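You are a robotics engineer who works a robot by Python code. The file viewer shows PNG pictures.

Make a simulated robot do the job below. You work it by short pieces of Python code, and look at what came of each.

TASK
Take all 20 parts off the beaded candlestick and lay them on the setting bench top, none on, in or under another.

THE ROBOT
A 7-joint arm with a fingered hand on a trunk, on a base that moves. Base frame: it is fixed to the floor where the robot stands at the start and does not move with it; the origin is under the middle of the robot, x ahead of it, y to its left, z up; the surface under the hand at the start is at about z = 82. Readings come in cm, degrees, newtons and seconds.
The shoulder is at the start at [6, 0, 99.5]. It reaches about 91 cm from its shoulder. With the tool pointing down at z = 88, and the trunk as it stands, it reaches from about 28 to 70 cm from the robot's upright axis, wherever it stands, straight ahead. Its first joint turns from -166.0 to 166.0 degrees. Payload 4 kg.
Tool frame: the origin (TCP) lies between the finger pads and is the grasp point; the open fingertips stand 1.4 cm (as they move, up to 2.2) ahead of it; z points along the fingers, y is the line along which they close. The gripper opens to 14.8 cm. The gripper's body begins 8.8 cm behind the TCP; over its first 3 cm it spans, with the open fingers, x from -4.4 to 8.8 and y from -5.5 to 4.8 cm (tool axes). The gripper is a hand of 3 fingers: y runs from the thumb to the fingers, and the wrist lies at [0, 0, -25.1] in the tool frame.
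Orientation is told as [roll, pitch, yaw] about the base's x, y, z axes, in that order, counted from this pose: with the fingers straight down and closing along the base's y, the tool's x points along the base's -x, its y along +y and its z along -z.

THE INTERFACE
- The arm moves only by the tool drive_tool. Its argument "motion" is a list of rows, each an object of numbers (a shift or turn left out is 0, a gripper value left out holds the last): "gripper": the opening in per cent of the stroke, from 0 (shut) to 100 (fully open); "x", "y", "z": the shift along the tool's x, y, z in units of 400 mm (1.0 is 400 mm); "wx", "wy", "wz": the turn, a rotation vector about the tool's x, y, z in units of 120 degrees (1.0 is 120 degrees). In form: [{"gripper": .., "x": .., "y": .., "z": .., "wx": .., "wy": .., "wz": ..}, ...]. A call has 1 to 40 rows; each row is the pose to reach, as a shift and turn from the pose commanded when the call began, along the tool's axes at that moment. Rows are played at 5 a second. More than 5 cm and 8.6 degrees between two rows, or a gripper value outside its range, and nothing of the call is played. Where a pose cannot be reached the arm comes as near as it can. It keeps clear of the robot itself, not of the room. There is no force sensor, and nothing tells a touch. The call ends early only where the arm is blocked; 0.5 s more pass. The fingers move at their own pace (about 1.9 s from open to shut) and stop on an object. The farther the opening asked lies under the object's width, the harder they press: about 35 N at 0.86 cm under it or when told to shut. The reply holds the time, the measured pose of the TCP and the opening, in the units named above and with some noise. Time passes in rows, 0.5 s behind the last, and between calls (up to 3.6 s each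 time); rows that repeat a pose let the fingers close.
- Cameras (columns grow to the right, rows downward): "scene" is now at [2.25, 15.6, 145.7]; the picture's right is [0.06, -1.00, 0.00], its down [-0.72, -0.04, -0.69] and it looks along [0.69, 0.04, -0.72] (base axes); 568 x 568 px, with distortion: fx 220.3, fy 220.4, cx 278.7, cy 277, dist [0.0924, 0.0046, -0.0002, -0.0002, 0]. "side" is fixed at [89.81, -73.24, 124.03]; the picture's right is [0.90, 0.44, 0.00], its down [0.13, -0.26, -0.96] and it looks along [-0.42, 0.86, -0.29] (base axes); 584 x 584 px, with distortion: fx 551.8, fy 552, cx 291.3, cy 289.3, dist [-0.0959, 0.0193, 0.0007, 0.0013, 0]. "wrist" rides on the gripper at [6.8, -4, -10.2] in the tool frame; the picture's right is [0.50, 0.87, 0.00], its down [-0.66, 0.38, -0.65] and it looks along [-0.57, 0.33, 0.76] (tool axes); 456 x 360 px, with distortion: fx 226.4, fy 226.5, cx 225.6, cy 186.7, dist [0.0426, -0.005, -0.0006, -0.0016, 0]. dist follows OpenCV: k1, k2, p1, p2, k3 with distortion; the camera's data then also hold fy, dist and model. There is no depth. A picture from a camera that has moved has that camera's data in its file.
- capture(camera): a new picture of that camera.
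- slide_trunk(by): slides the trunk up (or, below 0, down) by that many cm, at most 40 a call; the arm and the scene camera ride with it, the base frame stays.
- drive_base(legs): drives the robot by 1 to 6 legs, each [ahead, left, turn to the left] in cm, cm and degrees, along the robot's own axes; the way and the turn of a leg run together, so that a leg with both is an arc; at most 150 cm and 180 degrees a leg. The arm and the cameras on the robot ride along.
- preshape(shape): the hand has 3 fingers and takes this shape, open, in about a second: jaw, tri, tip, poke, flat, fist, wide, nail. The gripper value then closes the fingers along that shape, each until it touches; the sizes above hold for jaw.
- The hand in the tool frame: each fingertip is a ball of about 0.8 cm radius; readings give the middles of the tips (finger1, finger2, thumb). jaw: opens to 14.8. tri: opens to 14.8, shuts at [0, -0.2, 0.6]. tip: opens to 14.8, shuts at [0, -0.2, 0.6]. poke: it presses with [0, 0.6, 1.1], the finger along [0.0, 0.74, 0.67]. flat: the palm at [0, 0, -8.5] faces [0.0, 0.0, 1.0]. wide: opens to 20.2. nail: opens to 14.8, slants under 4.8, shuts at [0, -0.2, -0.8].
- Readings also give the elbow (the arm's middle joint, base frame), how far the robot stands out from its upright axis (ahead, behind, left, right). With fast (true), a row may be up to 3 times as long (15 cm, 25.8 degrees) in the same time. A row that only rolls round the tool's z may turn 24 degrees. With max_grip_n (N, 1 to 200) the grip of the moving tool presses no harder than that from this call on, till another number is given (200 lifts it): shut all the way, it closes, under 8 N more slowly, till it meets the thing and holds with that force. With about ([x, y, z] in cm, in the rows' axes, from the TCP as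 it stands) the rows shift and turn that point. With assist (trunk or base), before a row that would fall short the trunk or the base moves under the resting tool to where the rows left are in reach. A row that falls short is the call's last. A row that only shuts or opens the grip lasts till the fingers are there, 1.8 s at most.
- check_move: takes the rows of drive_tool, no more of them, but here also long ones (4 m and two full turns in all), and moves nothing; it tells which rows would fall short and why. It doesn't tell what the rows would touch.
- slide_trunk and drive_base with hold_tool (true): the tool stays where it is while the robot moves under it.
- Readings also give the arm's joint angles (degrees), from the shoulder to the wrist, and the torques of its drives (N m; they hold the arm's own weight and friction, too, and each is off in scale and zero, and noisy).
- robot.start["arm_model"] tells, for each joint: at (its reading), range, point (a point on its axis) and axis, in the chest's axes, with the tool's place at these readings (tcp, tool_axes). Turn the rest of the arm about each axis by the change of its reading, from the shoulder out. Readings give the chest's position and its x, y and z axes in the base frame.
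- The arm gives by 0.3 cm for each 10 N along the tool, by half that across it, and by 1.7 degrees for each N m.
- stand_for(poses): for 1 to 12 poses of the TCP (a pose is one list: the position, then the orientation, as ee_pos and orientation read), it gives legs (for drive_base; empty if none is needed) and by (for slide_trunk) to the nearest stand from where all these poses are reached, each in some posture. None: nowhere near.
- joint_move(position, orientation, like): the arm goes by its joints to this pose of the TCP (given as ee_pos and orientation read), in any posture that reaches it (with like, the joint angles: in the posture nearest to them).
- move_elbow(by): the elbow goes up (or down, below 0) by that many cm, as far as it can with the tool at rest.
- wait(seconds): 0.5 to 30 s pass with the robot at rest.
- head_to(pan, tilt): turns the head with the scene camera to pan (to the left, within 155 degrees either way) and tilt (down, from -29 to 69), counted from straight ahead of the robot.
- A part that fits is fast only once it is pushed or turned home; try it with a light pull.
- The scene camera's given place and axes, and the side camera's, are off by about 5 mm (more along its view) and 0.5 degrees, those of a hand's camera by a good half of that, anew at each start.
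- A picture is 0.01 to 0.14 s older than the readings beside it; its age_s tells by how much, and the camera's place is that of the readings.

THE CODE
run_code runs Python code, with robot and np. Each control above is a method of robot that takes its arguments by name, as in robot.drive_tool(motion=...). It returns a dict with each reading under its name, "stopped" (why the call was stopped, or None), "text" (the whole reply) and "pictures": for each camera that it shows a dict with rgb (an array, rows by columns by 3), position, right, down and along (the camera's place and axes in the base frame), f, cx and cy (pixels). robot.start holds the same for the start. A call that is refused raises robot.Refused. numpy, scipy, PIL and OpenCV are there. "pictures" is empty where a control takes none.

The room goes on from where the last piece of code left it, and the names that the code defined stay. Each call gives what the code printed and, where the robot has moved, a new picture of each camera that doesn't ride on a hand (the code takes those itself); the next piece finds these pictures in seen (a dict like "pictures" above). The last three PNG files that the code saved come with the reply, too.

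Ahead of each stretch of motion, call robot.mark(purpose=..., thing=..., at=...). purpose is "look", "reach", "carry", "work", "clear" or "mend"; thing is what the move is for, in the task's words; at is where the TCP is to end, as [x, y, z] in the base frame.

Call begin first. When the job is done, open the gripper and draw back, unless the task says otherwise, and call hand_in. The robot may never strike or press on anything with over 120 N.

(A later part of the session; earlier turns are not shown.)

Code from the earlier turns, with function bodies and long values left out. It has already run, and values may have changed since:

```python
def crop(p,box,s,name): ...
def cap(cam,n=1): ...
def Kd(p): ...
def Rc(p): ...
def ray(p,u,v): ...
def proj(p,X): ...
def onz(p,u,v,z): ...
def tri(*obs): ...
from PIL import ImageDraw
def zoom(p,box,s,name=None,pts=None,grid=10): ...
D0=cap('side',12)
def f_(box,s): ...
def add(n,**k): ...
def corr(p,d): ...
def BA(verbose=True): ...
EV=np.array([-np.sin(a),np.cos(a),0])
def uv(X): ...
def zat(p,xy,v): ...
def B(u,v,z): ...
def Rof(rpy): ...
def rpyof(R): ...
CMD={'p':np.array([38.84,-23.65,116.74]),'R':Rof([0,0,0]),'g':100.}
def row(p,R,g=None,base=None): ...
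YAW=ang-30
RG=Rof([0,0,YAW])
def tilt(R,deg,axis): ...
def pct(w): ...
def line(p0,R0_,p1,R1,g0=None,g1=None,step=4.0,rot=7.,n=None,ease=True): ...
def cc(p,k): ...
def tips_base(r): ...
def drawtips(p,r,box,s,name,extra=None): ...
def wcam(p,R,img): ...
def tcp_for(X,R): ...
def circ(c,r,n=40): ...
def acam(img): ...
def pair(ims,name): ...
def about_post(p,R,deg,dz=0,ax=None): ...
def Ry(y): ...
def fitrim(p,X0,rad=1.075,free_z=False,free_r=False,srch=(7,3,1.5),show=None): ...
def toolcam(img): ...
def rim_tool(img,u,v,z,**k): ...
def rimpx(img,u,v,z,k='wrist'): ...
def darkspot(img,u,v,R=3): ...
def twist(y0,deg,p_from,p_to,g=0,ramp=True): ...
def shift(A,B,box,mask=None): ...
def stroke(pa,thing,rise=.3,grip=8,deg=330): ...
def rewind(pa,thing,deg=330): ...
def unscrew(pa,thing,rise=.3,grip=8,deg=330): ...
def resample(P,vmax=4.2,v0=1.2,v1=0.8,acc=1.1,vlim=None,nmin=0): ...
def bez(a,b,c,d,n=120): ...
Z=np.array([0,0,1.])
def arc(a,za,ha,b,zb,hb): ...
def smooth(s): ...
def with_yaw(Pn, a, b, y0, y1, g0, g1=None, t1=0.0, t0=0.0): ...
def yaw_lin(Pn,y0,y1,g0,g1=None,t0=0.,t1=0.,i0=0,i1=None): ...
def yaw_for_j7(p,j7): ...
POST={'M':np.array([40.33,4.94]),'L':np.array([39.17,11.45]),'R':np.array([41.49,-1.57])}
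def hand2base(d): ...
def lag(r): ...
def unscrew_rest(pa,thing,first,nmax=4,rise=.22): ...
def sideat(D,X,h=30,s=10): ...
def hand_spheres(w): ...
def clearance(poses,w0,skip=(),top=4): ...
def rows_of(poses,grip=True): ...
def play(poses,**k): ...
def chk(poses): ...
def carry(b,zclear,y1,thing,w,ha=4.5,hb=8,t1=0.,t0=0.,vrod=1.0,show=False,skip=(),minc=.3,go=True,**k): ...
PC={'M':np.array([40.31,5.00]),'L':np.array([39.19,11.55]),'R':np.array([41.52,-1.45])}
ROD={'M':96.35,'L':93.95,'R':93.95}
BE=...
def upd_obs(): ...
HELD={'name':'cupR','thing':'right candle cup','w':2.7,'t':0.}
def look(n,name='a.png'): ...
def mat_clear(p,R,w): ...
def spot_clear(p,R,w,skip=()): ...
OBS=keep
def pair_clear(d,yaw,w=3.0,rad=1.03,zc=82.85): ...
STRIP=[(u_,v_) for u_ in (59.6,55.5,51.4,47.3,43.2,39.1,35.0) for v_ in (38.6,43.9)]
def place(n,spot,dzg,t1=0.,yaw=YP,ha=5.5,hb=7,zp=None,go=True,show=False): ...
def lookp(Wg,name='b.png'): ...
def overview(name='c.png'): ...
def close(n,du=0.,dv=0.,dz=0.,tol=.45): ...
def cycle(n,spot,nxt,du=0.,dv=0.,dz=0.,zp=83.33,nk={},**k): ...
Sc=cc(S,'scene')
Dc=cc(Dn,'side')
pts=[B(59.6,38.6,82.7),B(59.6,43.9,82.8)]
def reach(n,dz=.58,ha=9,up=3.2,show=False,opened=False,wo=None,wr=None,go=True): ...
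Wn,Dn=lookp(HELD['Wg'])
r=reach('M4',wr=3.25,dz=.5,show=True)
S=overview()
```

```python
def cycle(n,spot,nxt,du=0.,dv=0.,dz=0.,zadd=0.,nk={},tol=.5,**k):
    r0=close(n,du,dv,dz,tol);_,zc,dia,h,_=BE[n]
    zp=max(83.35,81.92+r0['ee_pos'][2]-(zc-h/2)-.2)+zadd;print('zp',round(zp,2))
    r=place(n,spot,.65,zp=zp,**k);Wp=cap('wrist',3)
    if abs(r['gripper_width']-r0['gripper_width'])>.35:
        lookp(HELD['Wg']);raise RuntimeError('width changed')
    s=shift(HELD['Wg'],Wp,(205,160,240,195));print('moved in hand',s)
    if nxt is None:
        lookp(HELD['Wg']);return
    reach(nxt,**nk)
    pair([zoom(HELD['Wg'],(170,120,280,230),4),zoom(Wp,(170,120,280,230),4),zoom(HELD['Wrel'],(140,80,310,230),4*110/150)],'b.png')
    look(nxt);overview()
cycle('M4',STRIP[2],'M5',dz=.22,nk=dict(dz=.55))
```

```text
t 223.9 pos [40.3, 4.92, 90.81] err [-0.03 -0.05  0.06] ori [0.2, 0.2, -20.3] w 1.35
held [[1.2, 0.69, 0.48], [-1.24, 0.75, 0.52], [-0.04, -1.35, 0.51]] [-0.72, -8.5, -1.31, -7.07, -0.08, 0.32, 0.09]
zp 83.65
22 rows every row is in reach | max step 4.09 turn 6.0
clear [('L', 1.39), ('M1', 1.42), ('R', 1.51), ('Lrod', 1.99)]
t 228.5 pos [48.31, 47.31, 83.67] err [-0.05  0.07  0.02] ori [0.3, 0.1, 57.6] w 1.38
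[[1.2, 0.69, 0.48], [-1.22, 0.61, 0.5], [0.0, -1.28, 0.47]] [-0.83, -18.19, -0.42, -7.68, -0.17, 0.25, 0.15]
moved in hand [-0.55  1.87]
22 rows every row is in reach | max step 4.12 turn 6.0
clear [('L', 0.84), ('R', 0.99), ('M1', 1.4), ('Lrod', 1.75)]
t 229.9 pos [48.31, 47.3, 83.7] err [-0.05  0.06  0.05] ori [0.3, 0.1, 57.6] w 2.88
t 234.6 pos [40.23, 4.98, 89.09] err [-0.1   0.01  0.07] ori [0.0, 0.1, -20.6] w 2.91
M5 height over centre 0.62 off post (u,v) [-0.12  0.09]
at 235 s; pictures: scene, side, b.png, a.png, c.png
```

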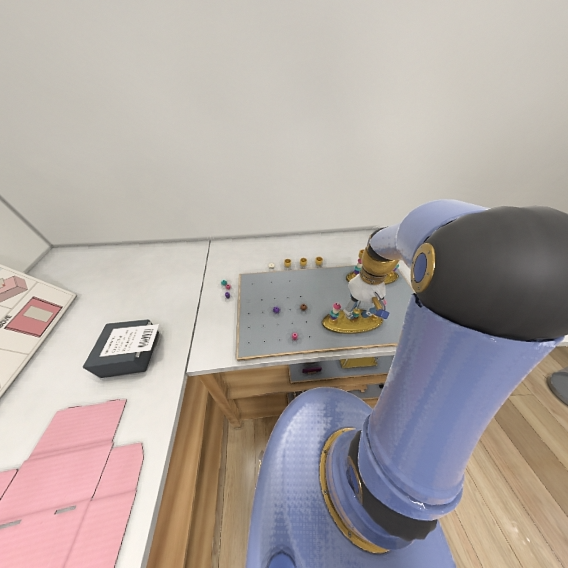

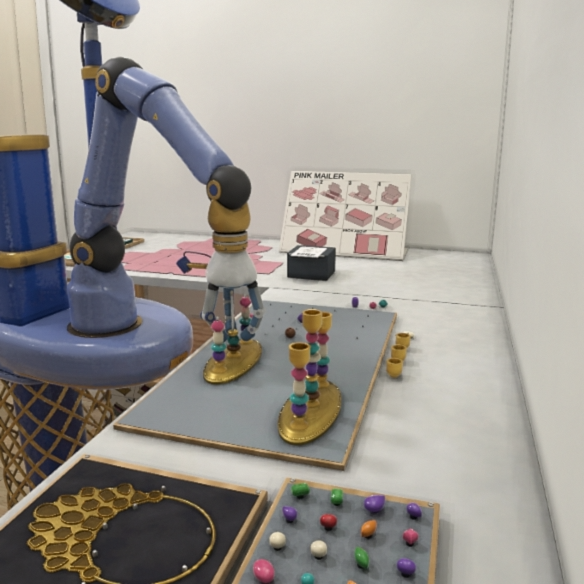

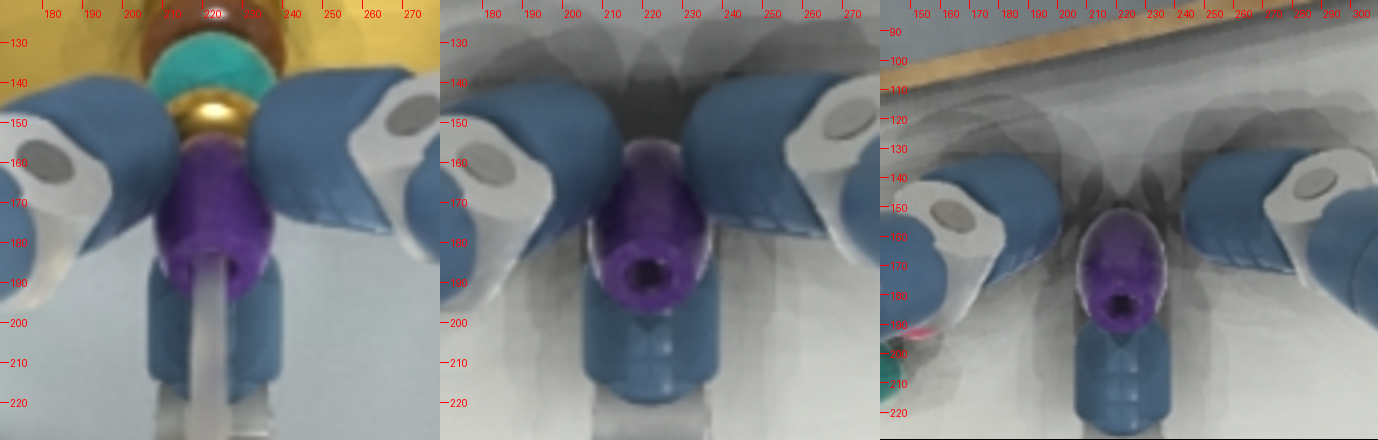

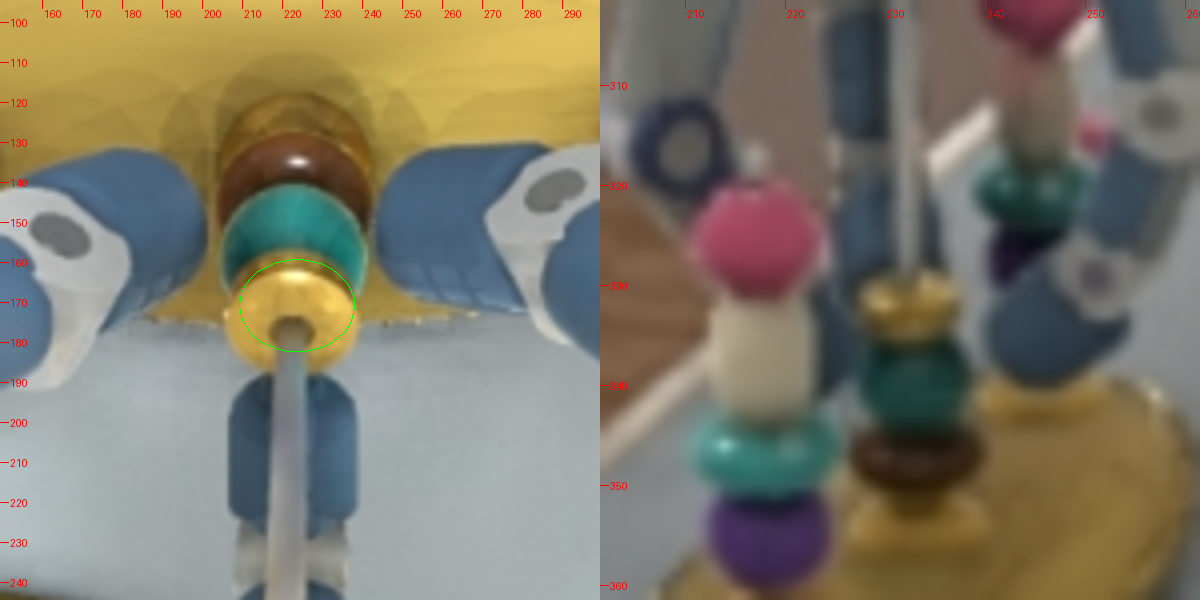

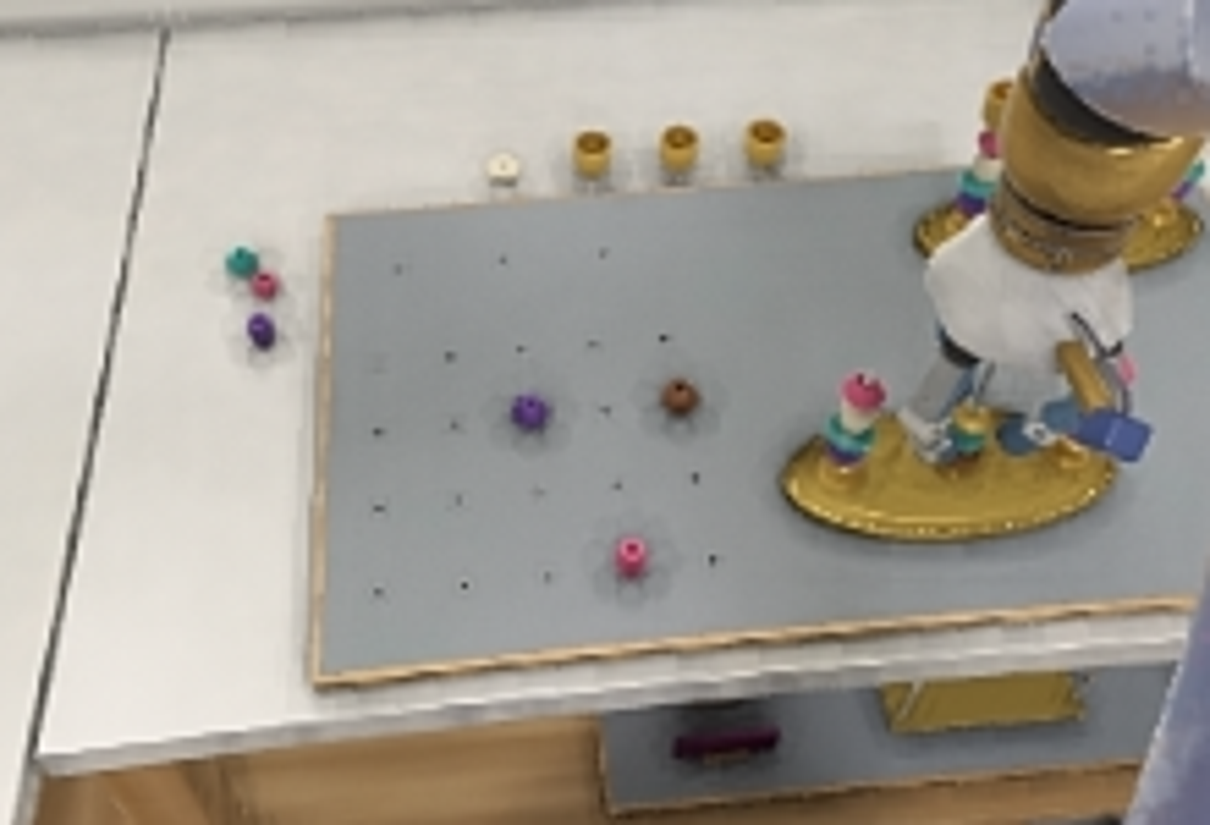

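```python
Dn=cap('side',12);Dc=cc(Dn,'side');p=np.array(HELD['r']['ee_pos'])
box=(195,245,270,345);s=11;im=zoom(Dn,box,s);d=ImageDraw.Draw(im)
for rad,z,col in [(3.4,8.5,(255,0,0)),(4.4,8.8,(0,255,0)),(4.6,10.2,(255,255,0))]:
    q=proj(Dc,circ(p+z*Z,rad));d.line([((u-box[0]+.5)*s,(v-box[1]+.5)*s) for u,v in q],fill=col)
u,v=proj(Dc,[*POST['M'],96.35])[0];d.ellipse([(u-box[0]+.5)*s-4,(v-box[1]+.5)*s-4,(u-box[0]+.5)*s+4,(v-box[1]+.5)*s+4],outline=(255,0,255))
im.save('a.png');zoom(cap('wrist',4),(0,0,456,360),2.4,'b.png',grid=20)
box=(20,50,150,130);s=9;im=zoom(D0,box,s);d=ImageDraw.Draw(im);p=np.array([38.84,-23.65,116.76])
for rad,z,col in [(3.4,8.5,(255,0,0)),(4.4,8.8,(0,255,0)),(4.6,10.2,(255,255,0))]:
    q=proj(cc(D0,'side'),circ(p+z*Z,rad));d.line([((u-box[0]+.5)*s,(v-box[1]+.5)*s) for u,v in q],fill=col)
im.save('c.png')
```

```text
at 235 s; pictures: a.png, b.png, c.png
```

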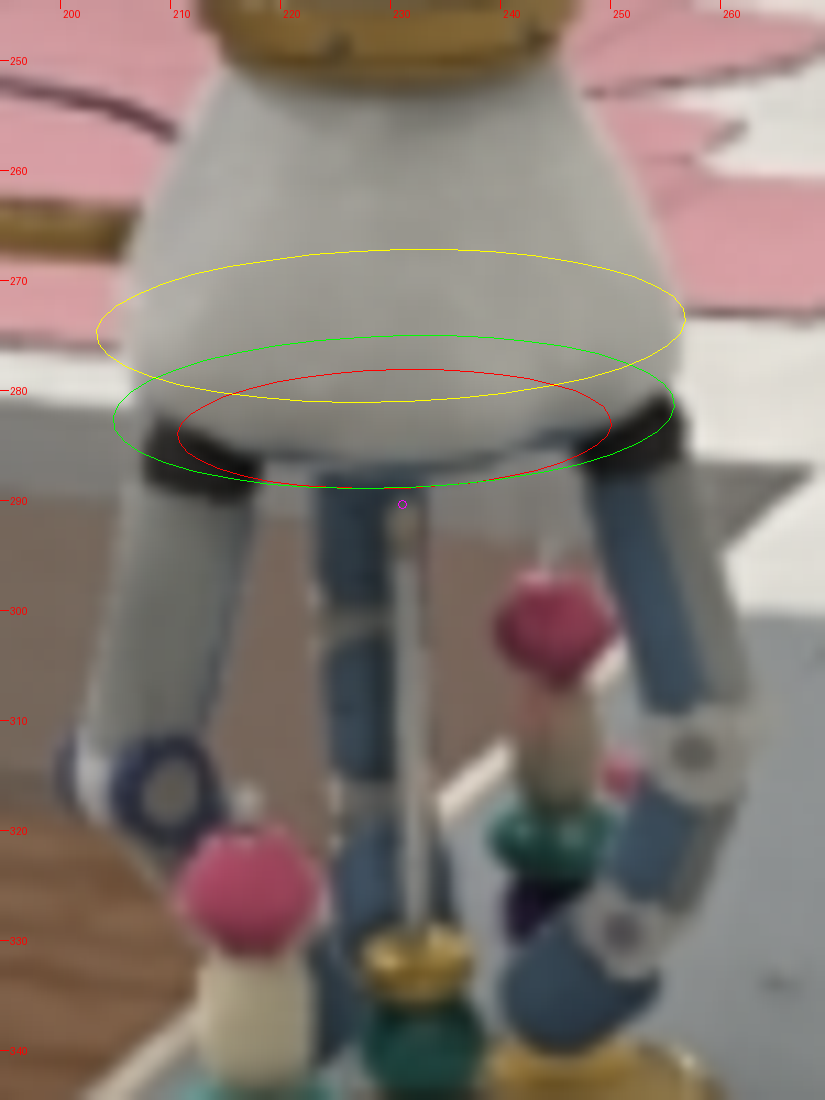

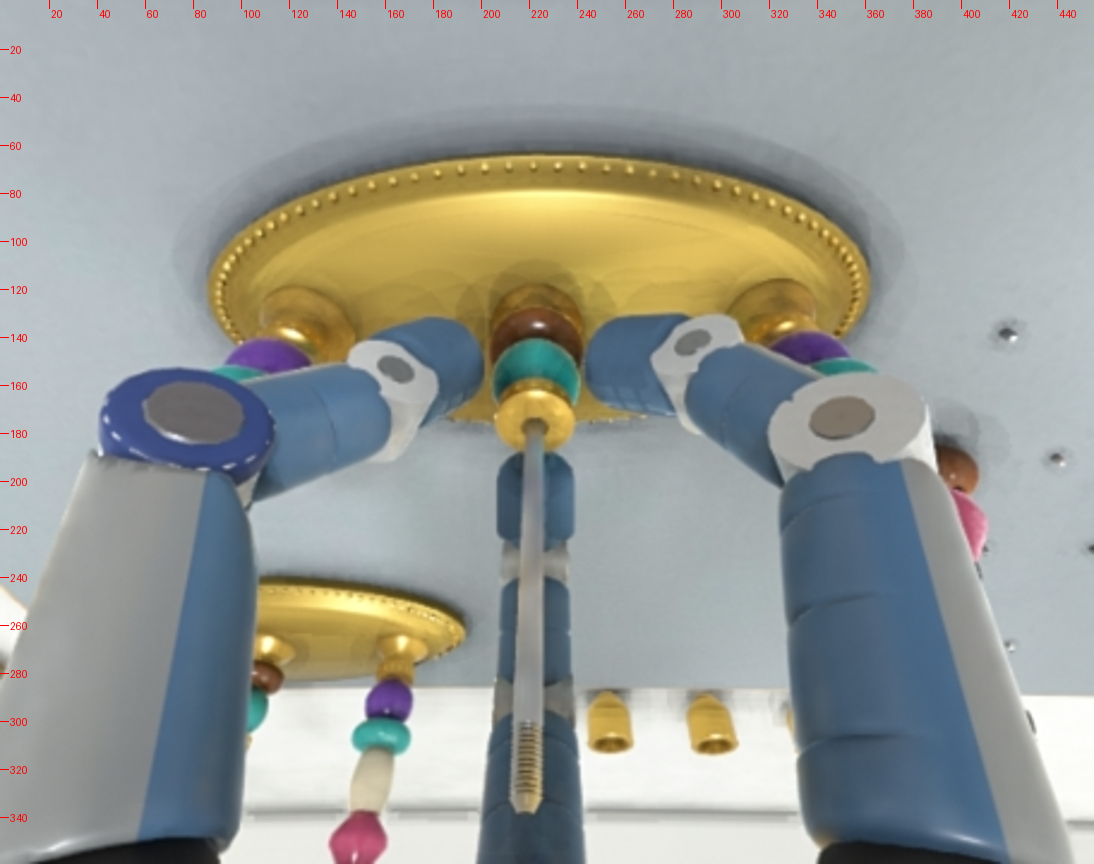

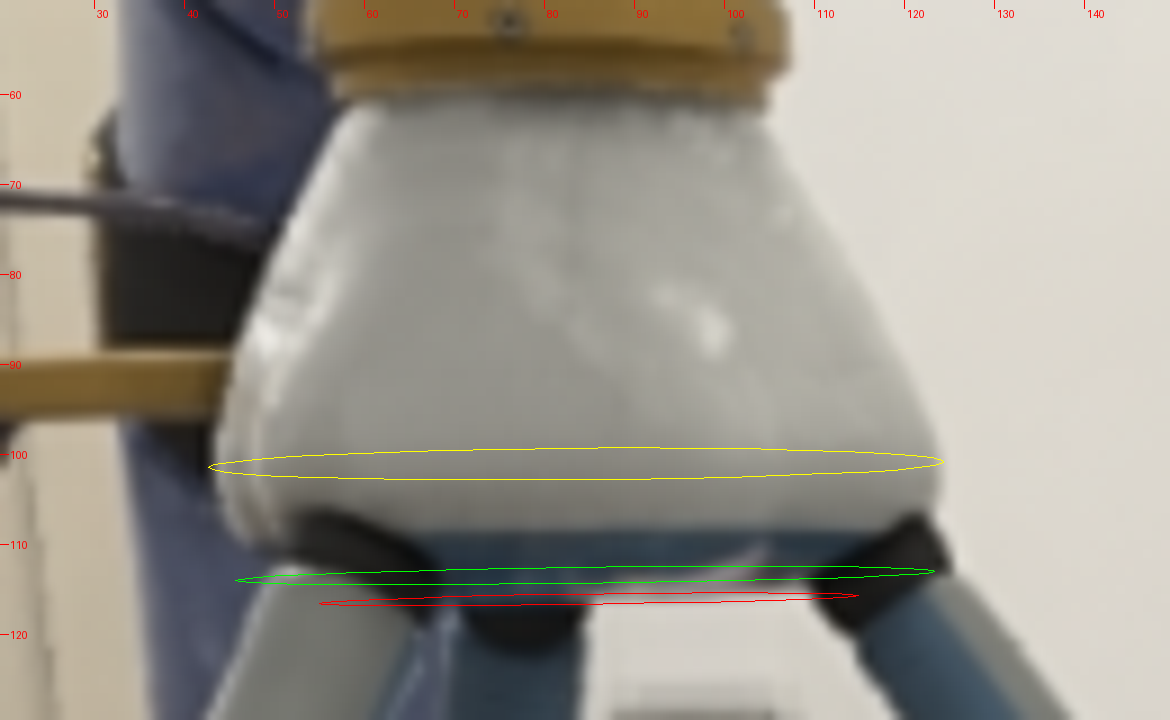

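```python
ROD['M']=96.5;ROD['L']=ROD['R']=94.1
for n in ('M5','L5','R5'): BE[n]=(BE[n][0],BE[n][1],1.75,*BE[n][3:])
print(mat_clear(B(69.9,26.9,83.55),tilt(RG,-10,EV),2.9),spot_clear(B(69.9,26.9,83.55),tilt(RG,-10,EV),2.9))
cycle('M5',(69.9,26.9),'M6',dz=.2,du=.08,zadd=.22,t1=10,yaw=YAW,nk=dict(dz=.87))
```

```text
0.9441635930519472 0.6898880665806866
t 236.1 pos [40.51, 5.03, 89.28] err [0.1  0.05 0.06] ori [0.0, 0.0, -20.6] w 1.48
held [[1.32, 0.68, 0.6], [-1.26, 0.81, 0.53], [-0.02, -1.41, 0.53]] [-0.46, -9.2, -1.33, -7.23, -0.08, 0.19, 0.11]
zp 83.57
22 rows every row is in reach | max step 4.1 turn 0.8
clear [('M3', 0.92), ('L', 0.93), ('R', 1.06), ('Lrod', 1.72)]
t 241.0 pos [64.48, 38.1, 83.64] err [-0.02  0.02  0.07] ori [5.1, -8.7, -20.9] w 1.44
[[1.32, 0.68, 0.6], [-1.25, 0.64, 0.45], [0.06, -1.44, 0.55]] [-0.72, -18.04, -1.74, -7.21, -0.15, 0.16, 0.08]
moved in hand [-0.34  0.93]
22 rows every row is in reach | max step 4.12 turn 0.8
clear [('L', 0.78), ('M3', 0.83), ('R', 0.93), ('Lrod', 1.76)]
t 242.5 pos [64.47, 38.11, 83.68] err [-0.03  0.03  0.11] ori [5.0, -8.7, -20.8] w 3.29
t 247.4 pos [40.32, 4.91, 88.03] err [-0.01 -0.06 -0.01] ori [0.2, 0.1, -20.4] w 3.29
M6 height over centre 0.86 off post (u,v) [-0.04  0.01]
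at 247 s; pictures: scene, side, b.png, a.png, c.png
```

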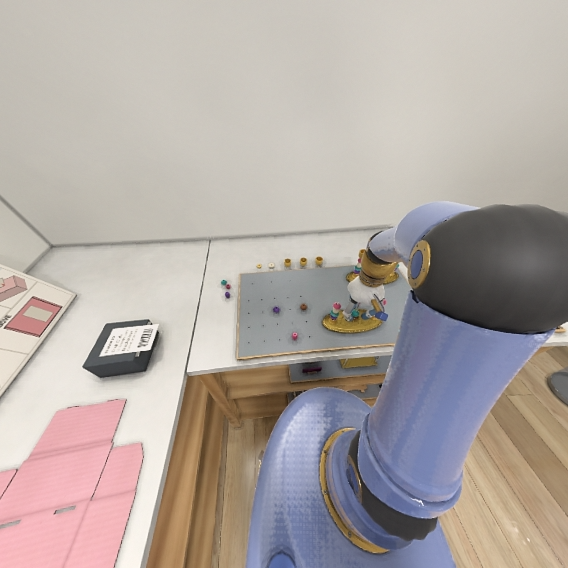

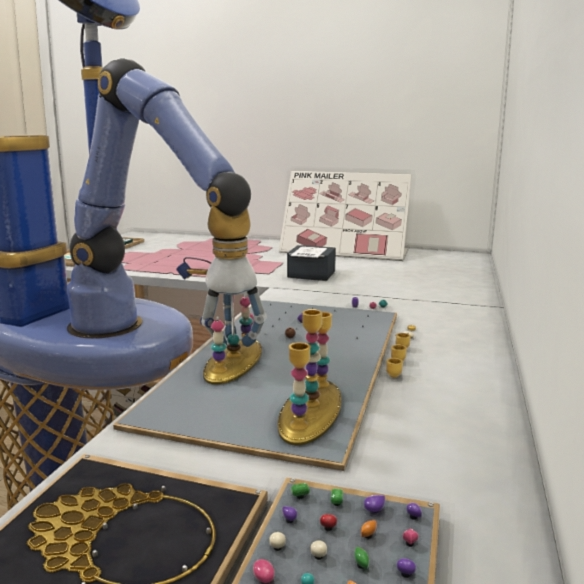

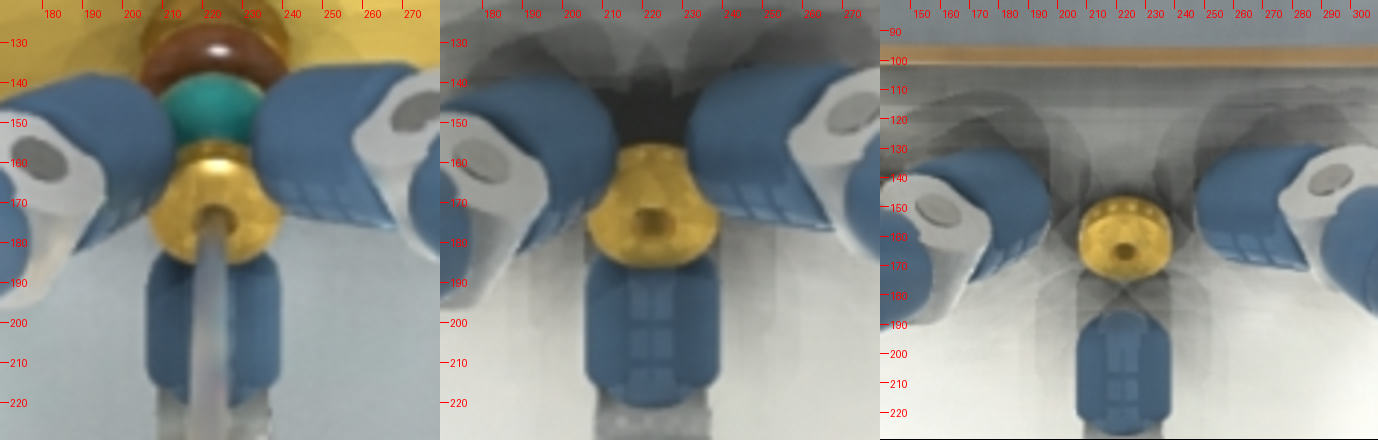

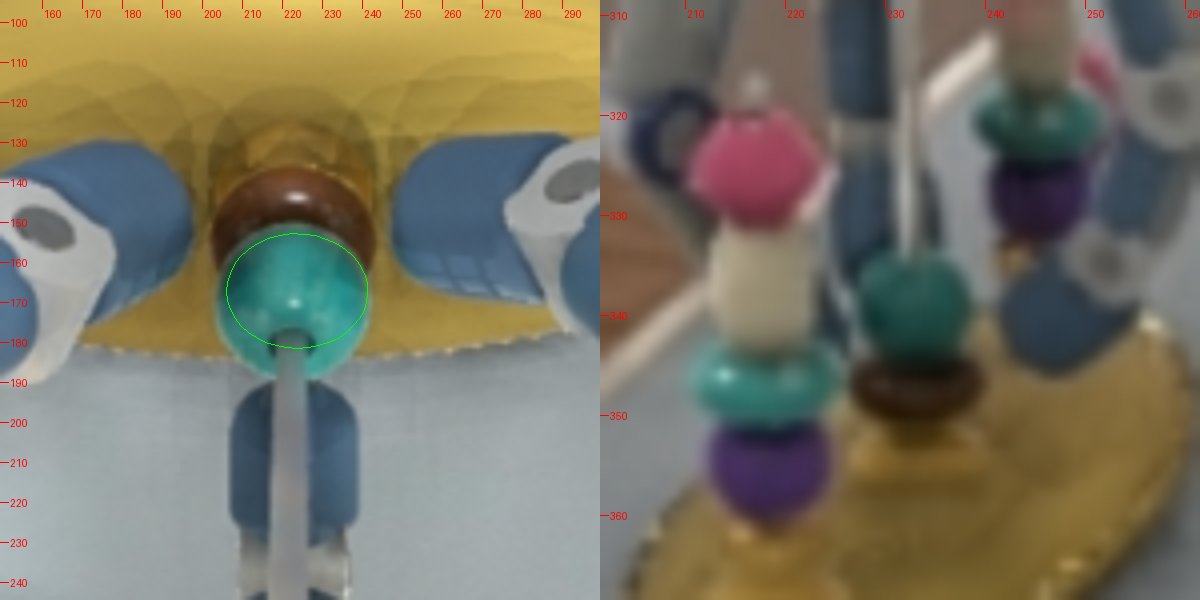

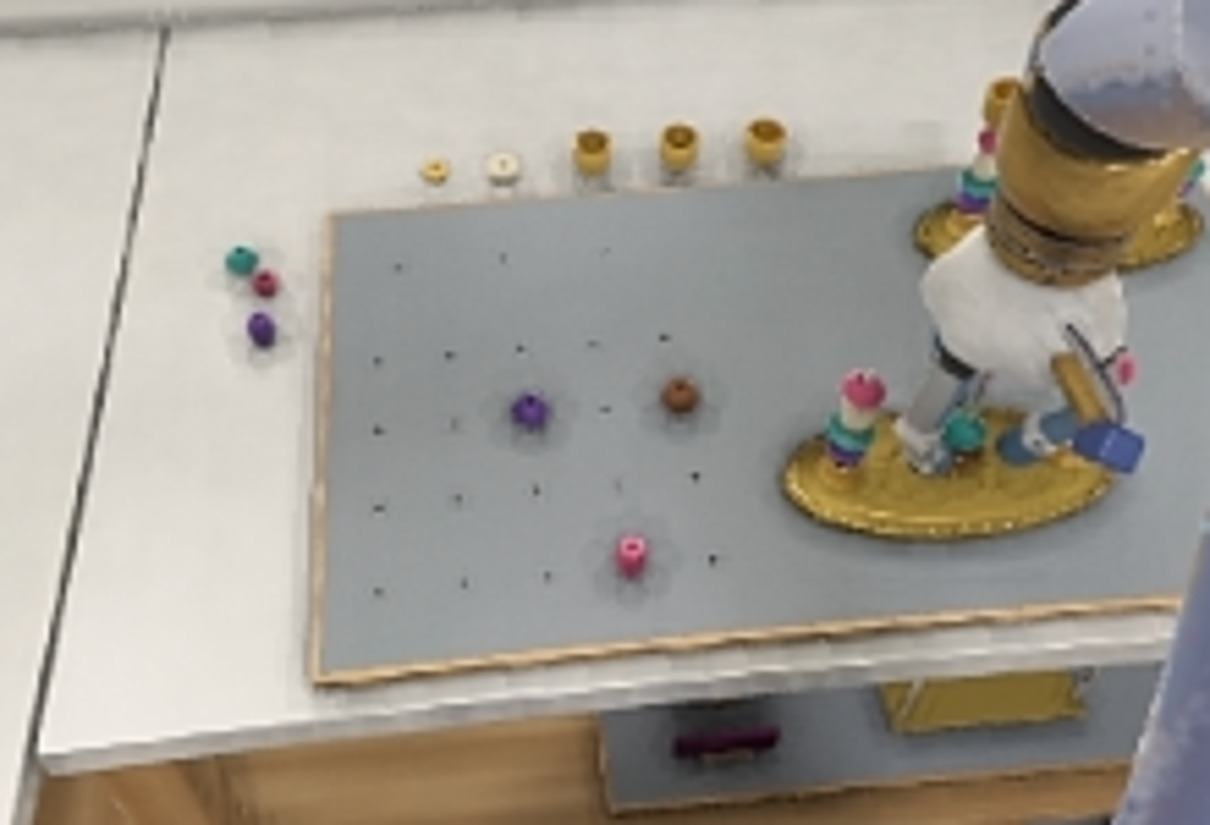

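```python
PC['L']=np.array([39.22,11.52]);POST['L']=np.array([39.22,11.48]);PC['R']=np.array([41.55,-1.48]);POST['R']=np.array([41.53,-1.52])
cycle('M6',STRIP[3],'L1',zadd=-.04,nk=dict(dz=.68))
```

```text
t 249.0 pos [40.41, 4.99, 88.11] err [0.08 0.02 0.07] ori [0.2, 0.1, -20.4] w 2.39
held [[1.4, 0.74, 0.26], [-1.4, 0.79, 0.35], [0.0, -1.68, 0.35]] [-0.51, -9.35, -1.22, -6.99, -0.17, 0.34, 0.08]
zp 83.54
25 rows every row is in reach | max step 4.04 turn 5.6
clear [('L', 0.86), ('R', 0.96), ('M1', 1.58), ('Lrod', 1.83)]
t 254.3 pos [47.57, 52.66, 83.48] err [ 0.08  0.2  -0.06] ori [0.0, -0.1, 57.2] w 2.31
[[1.4, 0.74, 0.26], [-1.4, 0.79, 0.35], [-0.04, -1.62, 0.4]] [-0.77, -18.77, -0.56, -8.18, -0.18, 0.28, 0.12]
moved in hand [0.21 0.83]
19 rows every row is in reach | max step 4.12 turn 6.5
clear [('M1', 1.12), ('M2', 1.59), ('Mrod', 1.96), ('M4', 2.2)]
t 255.6 pos [47.58, 52.65, 83.5] err [ 0.09  0.19 -0.04] ori [0.0, -0.1, 57.2] w 3.24
t 259.9 pos [39.26, 11.44, 92.99] err [ 0.04 -0.08  0.11] ori [-0.4, 0.1, -20.5] w 3.3
L1 height over centre 0.79 off post (u,v) [ 0.03 -0.05]
at 260 s; pictures: scene, side, b.png, a.png, c.png
```

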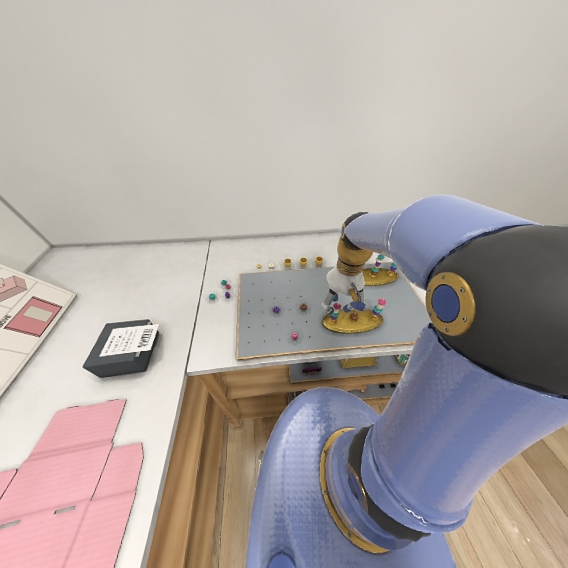

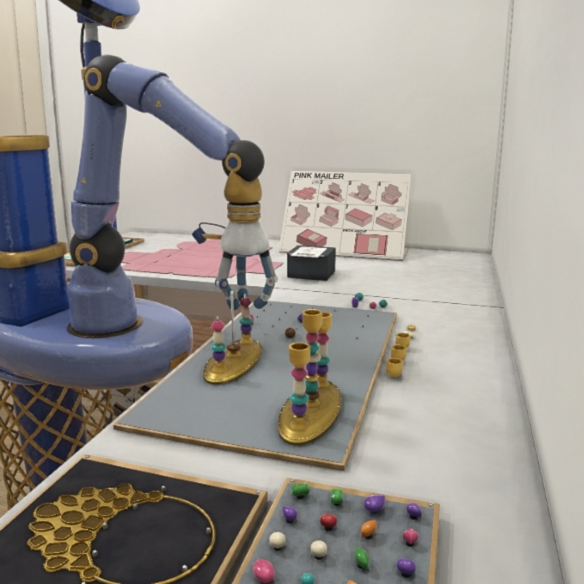

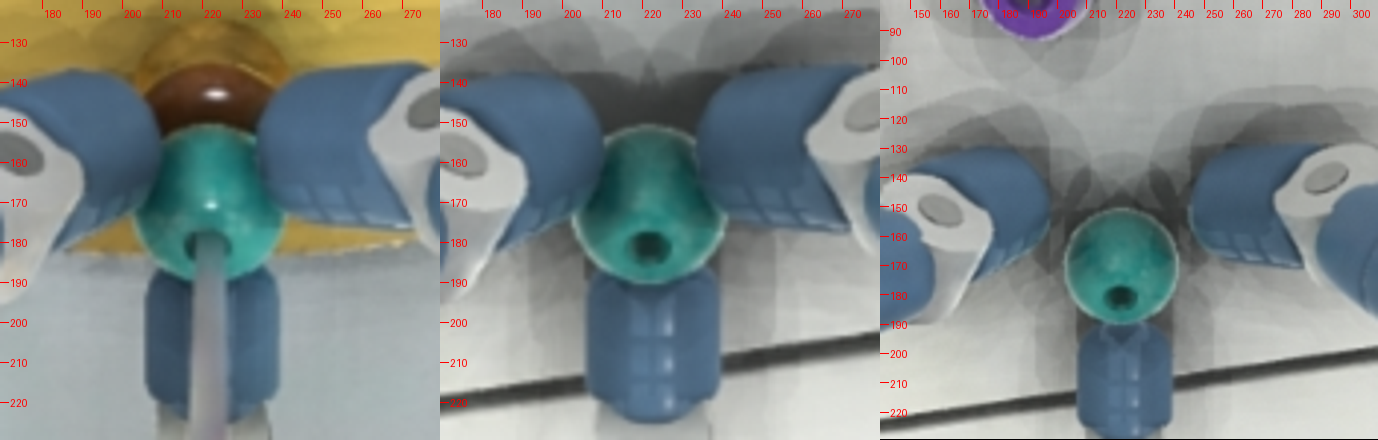

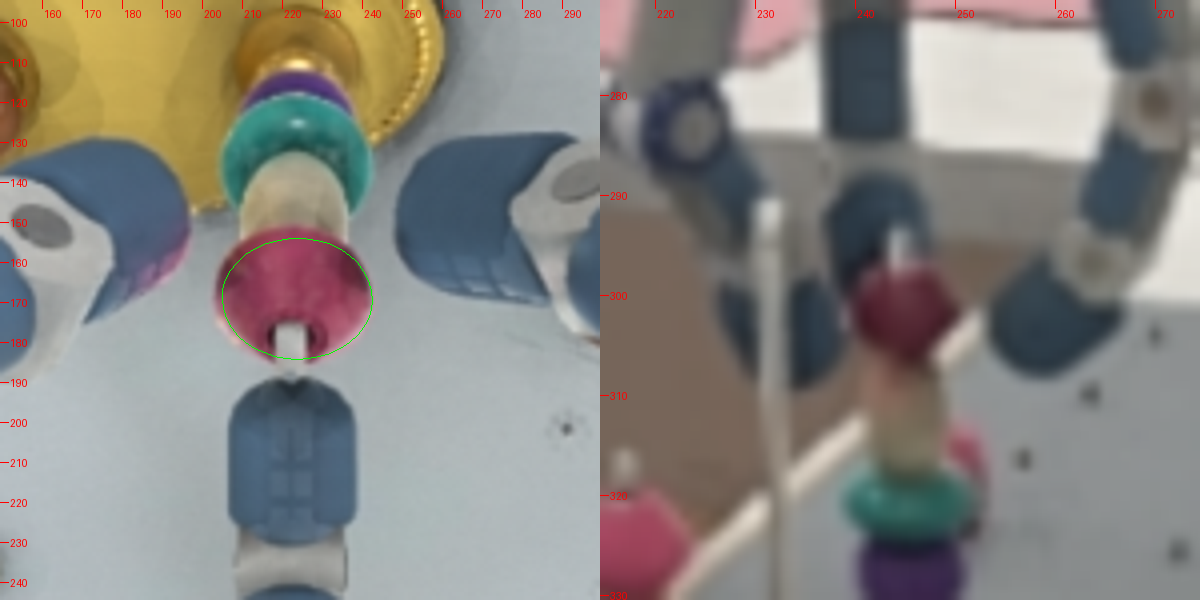

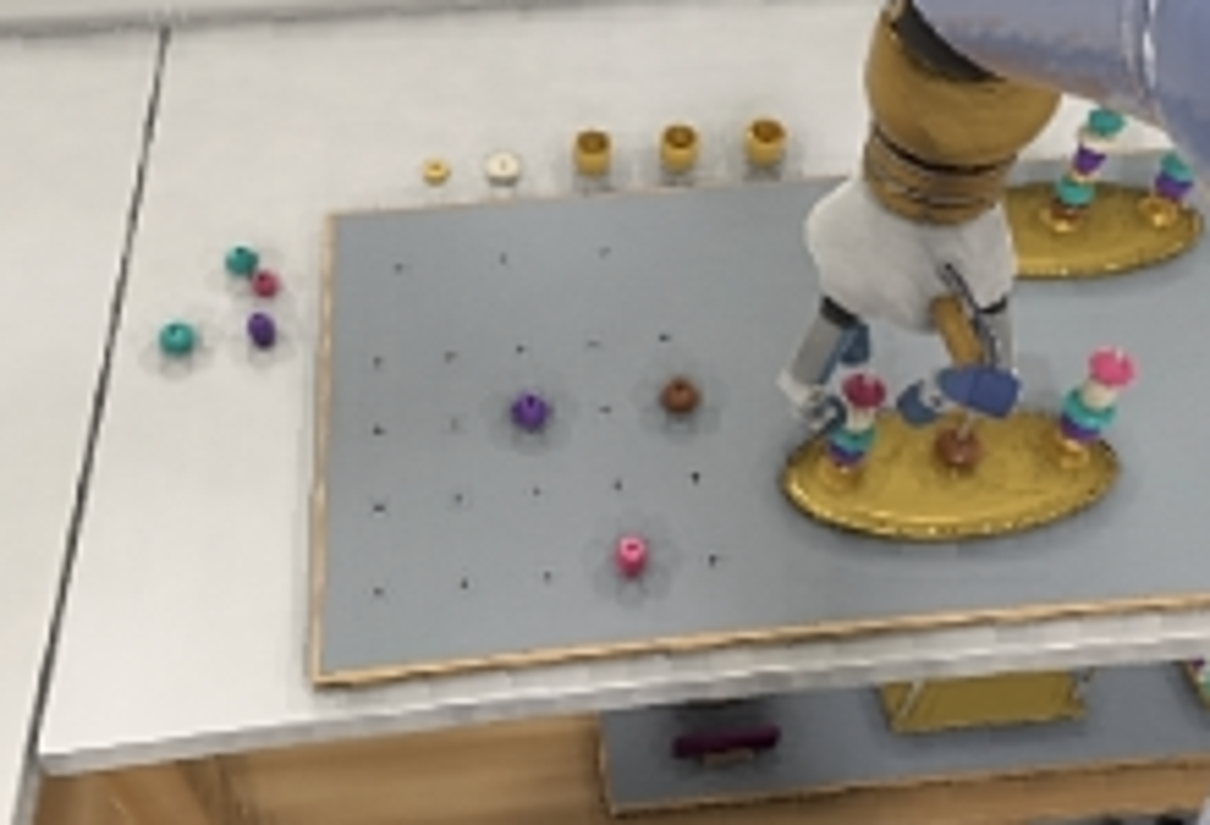

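```python
cycle('L1',STRIP[4],'L2',nk=dict(dz=.68))
```

```text
t 261.6 pos [39.27, 11.45, 93.0] err [ 0.05 -0.07  0.12] ori [-0.4, 0.1, -20.5] w 1.7
held [[1.45, 0.77, 0.59], [-1.48, 0.82, 0.57], [-0.01, -1.58, 0.62]] [-0.69, -7.64, -1.02, -7.24, -0.09, 0.27, 0.08]
zp 83.42
17 rows every row is in reach | max step 4.18 turn 7.1
clear [('M4', 0.97), ('M6', 1.88), ('Mrod', 2.05), ('M1', 4.53)]
t 265.3 pos [44.33, 46.68, 83.46] err [0.01 0.12 0.04] ori [0.2, -0.2, 57.5] w 1.73
[[1.41, 0.78, 0.55], [-1.48, 0.82, 0.57], [-0.01, -1.58, 0.62]] [-1.22, -15.68, -0.81, -6.28, -0.04, 0.3, 0.14]
moved in hand [-0.58 -0.36]
19 rows every row is in reach | max step 3.99 turn 7.1
clear [('M4', 1.01), ('M6', 1.64), ('Mrod', 1.91), ('M1', 4.37)]
t 266.8 pos [44.44, 46.56, 83.29] err [ 0.12 -0.   -0.13] ori [0.2, -0.2, 57.5] w 3.51
t 270.9 pos [39.13, 11.42, 90.89] err [-0.09 -0.1   0.06] ori [0.0, 0.2, -20.3] w 2.67
L2 height over centre 0.74 off post (u,v) [-0.1  -0.04]
at 271 s; pictures: scene, side, b.png, a.png, c.png
```

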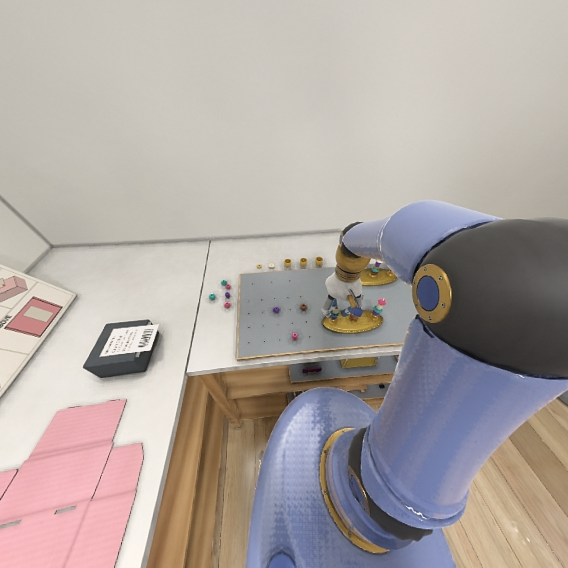

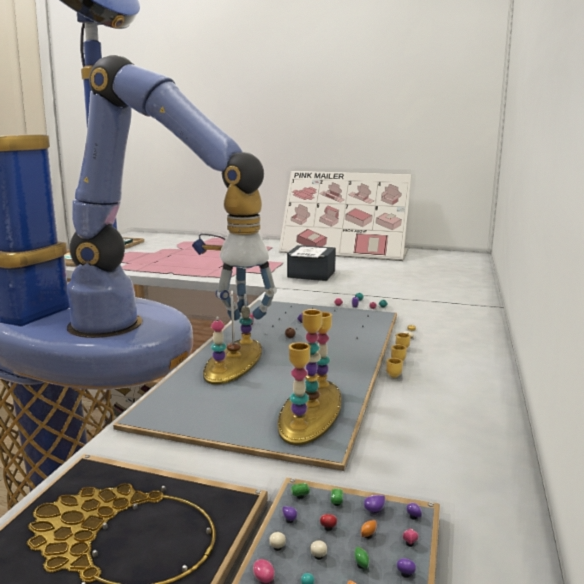

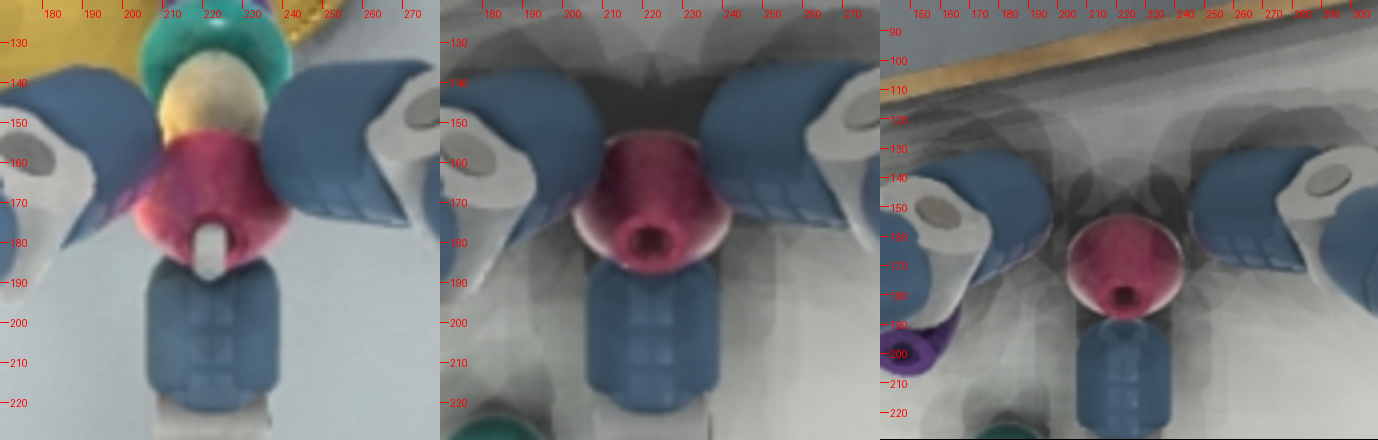

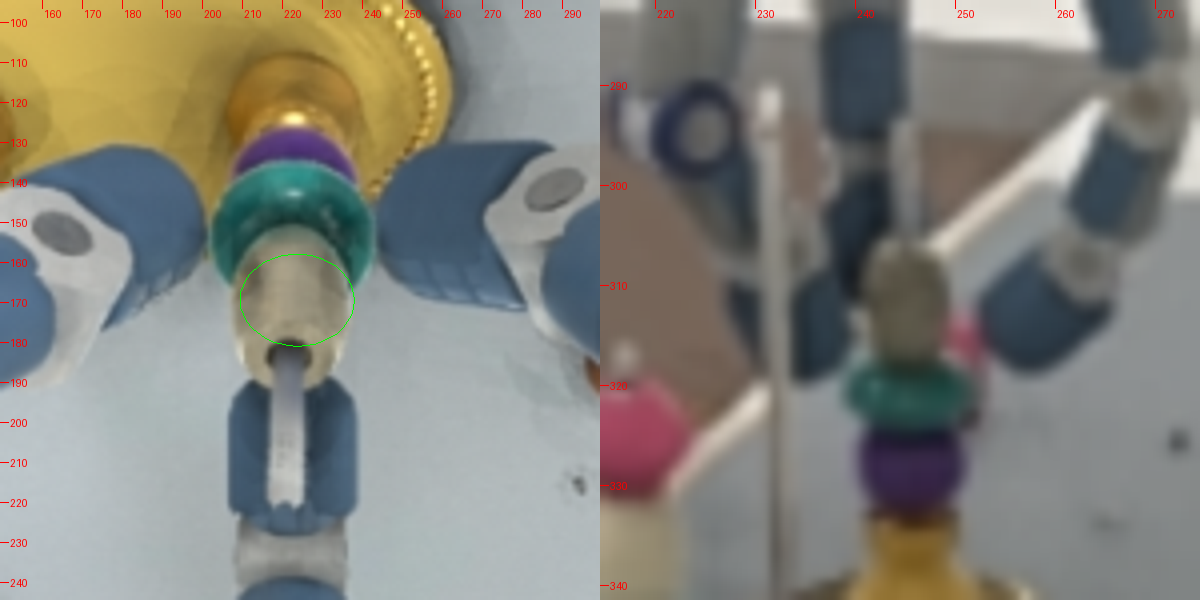

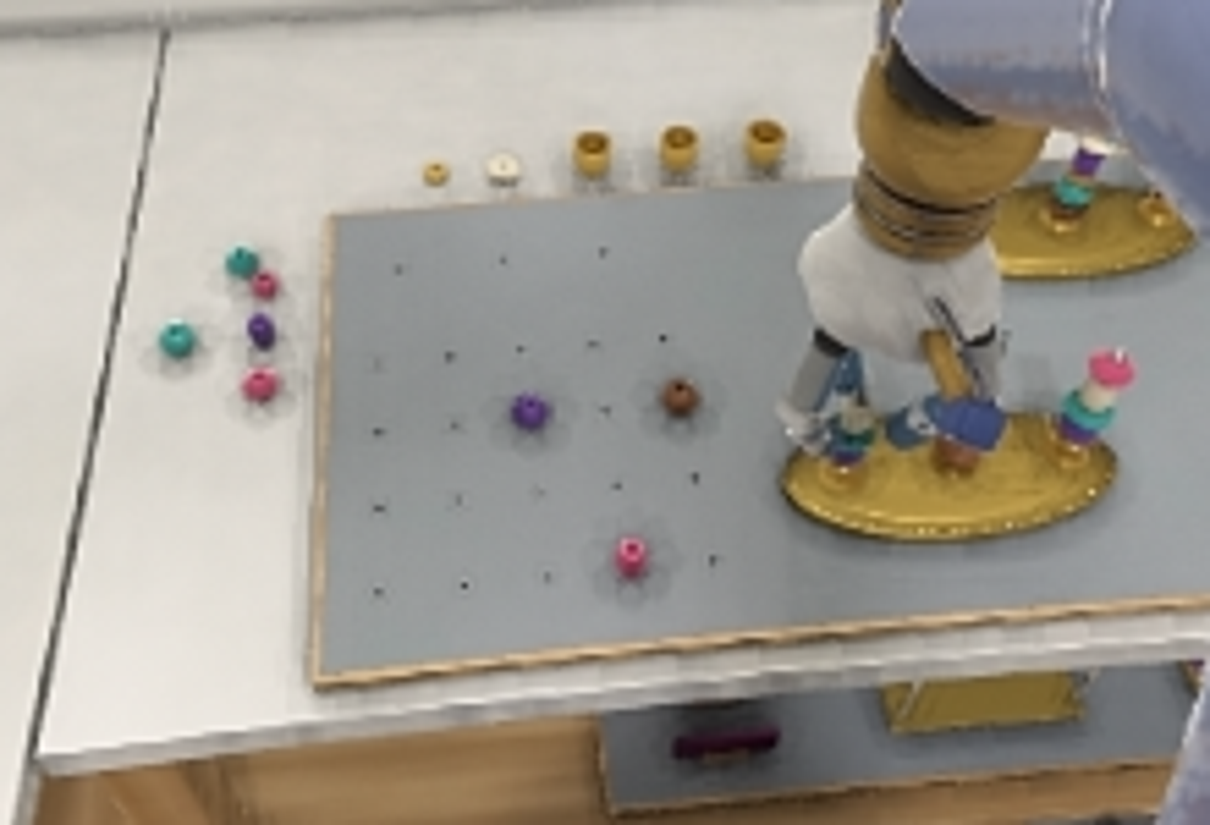

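```python
cycle('L2',STRIP[5],'L3',du=.05,zadd=-.07,nk=dict(dz=.7))
```

```text
t 272.2 pos [39.16, 11.53, 90.92] err [-0.11  0.    0.09] ori [0.0, 0.1, -20.3] w 1.69
held [[1.27, 0.82, 0.51], [-1.3, 0.77, 0.51], [0.04, -1.59, 0.61]] [-0.73, -7.83, -1.12, -6.95, 0.02, 0.27, 0.0]
zp 83.57
20 rows every row is in reach | max step 4.07 turn 6.5
clear [('M6', 0.89), ('M4', 1.54), ('Mrod', 1.92), ('L1', 2.04)]
t 276.4 pos [43.47, 51.71, 83.58] err [ 0.03 -0.08  0.01] ori [0.1, 0.1, 57.4] w 1.98
[[1.19, 0.68, 0.47], [-1.11, 0.67, 0.43], [-0.01, -1.41, 0.43]] [-1.01, -17.46, -0.81, -7.13, -0.16, 0.27, 0.14]
moved in hand [-0.87  3.46]
20 rows every row is in reach | max step 4.18 turn 6.5
clear [('M6', 0.89), ('M4', 1.22), ('Mrod', 1.92), ('L1', 2.04)]
t 277.7 pos [43.48, 51.7, 83.55] err [ 0.04 -0.09 -0.02] ori [0.1, 0.1, 57.4] w 2.66
t 282.0 pos [39.16, 11.54, 89.19] err [-0.06  0.02  0.01] ori [0.0, -0.2, -20.6] w 3.68
L3 height over centre 0.71 off post (u,v) [-0.05  0.07]
at 282 s; pictures: scene, side, b.png, a.png, c.png
```

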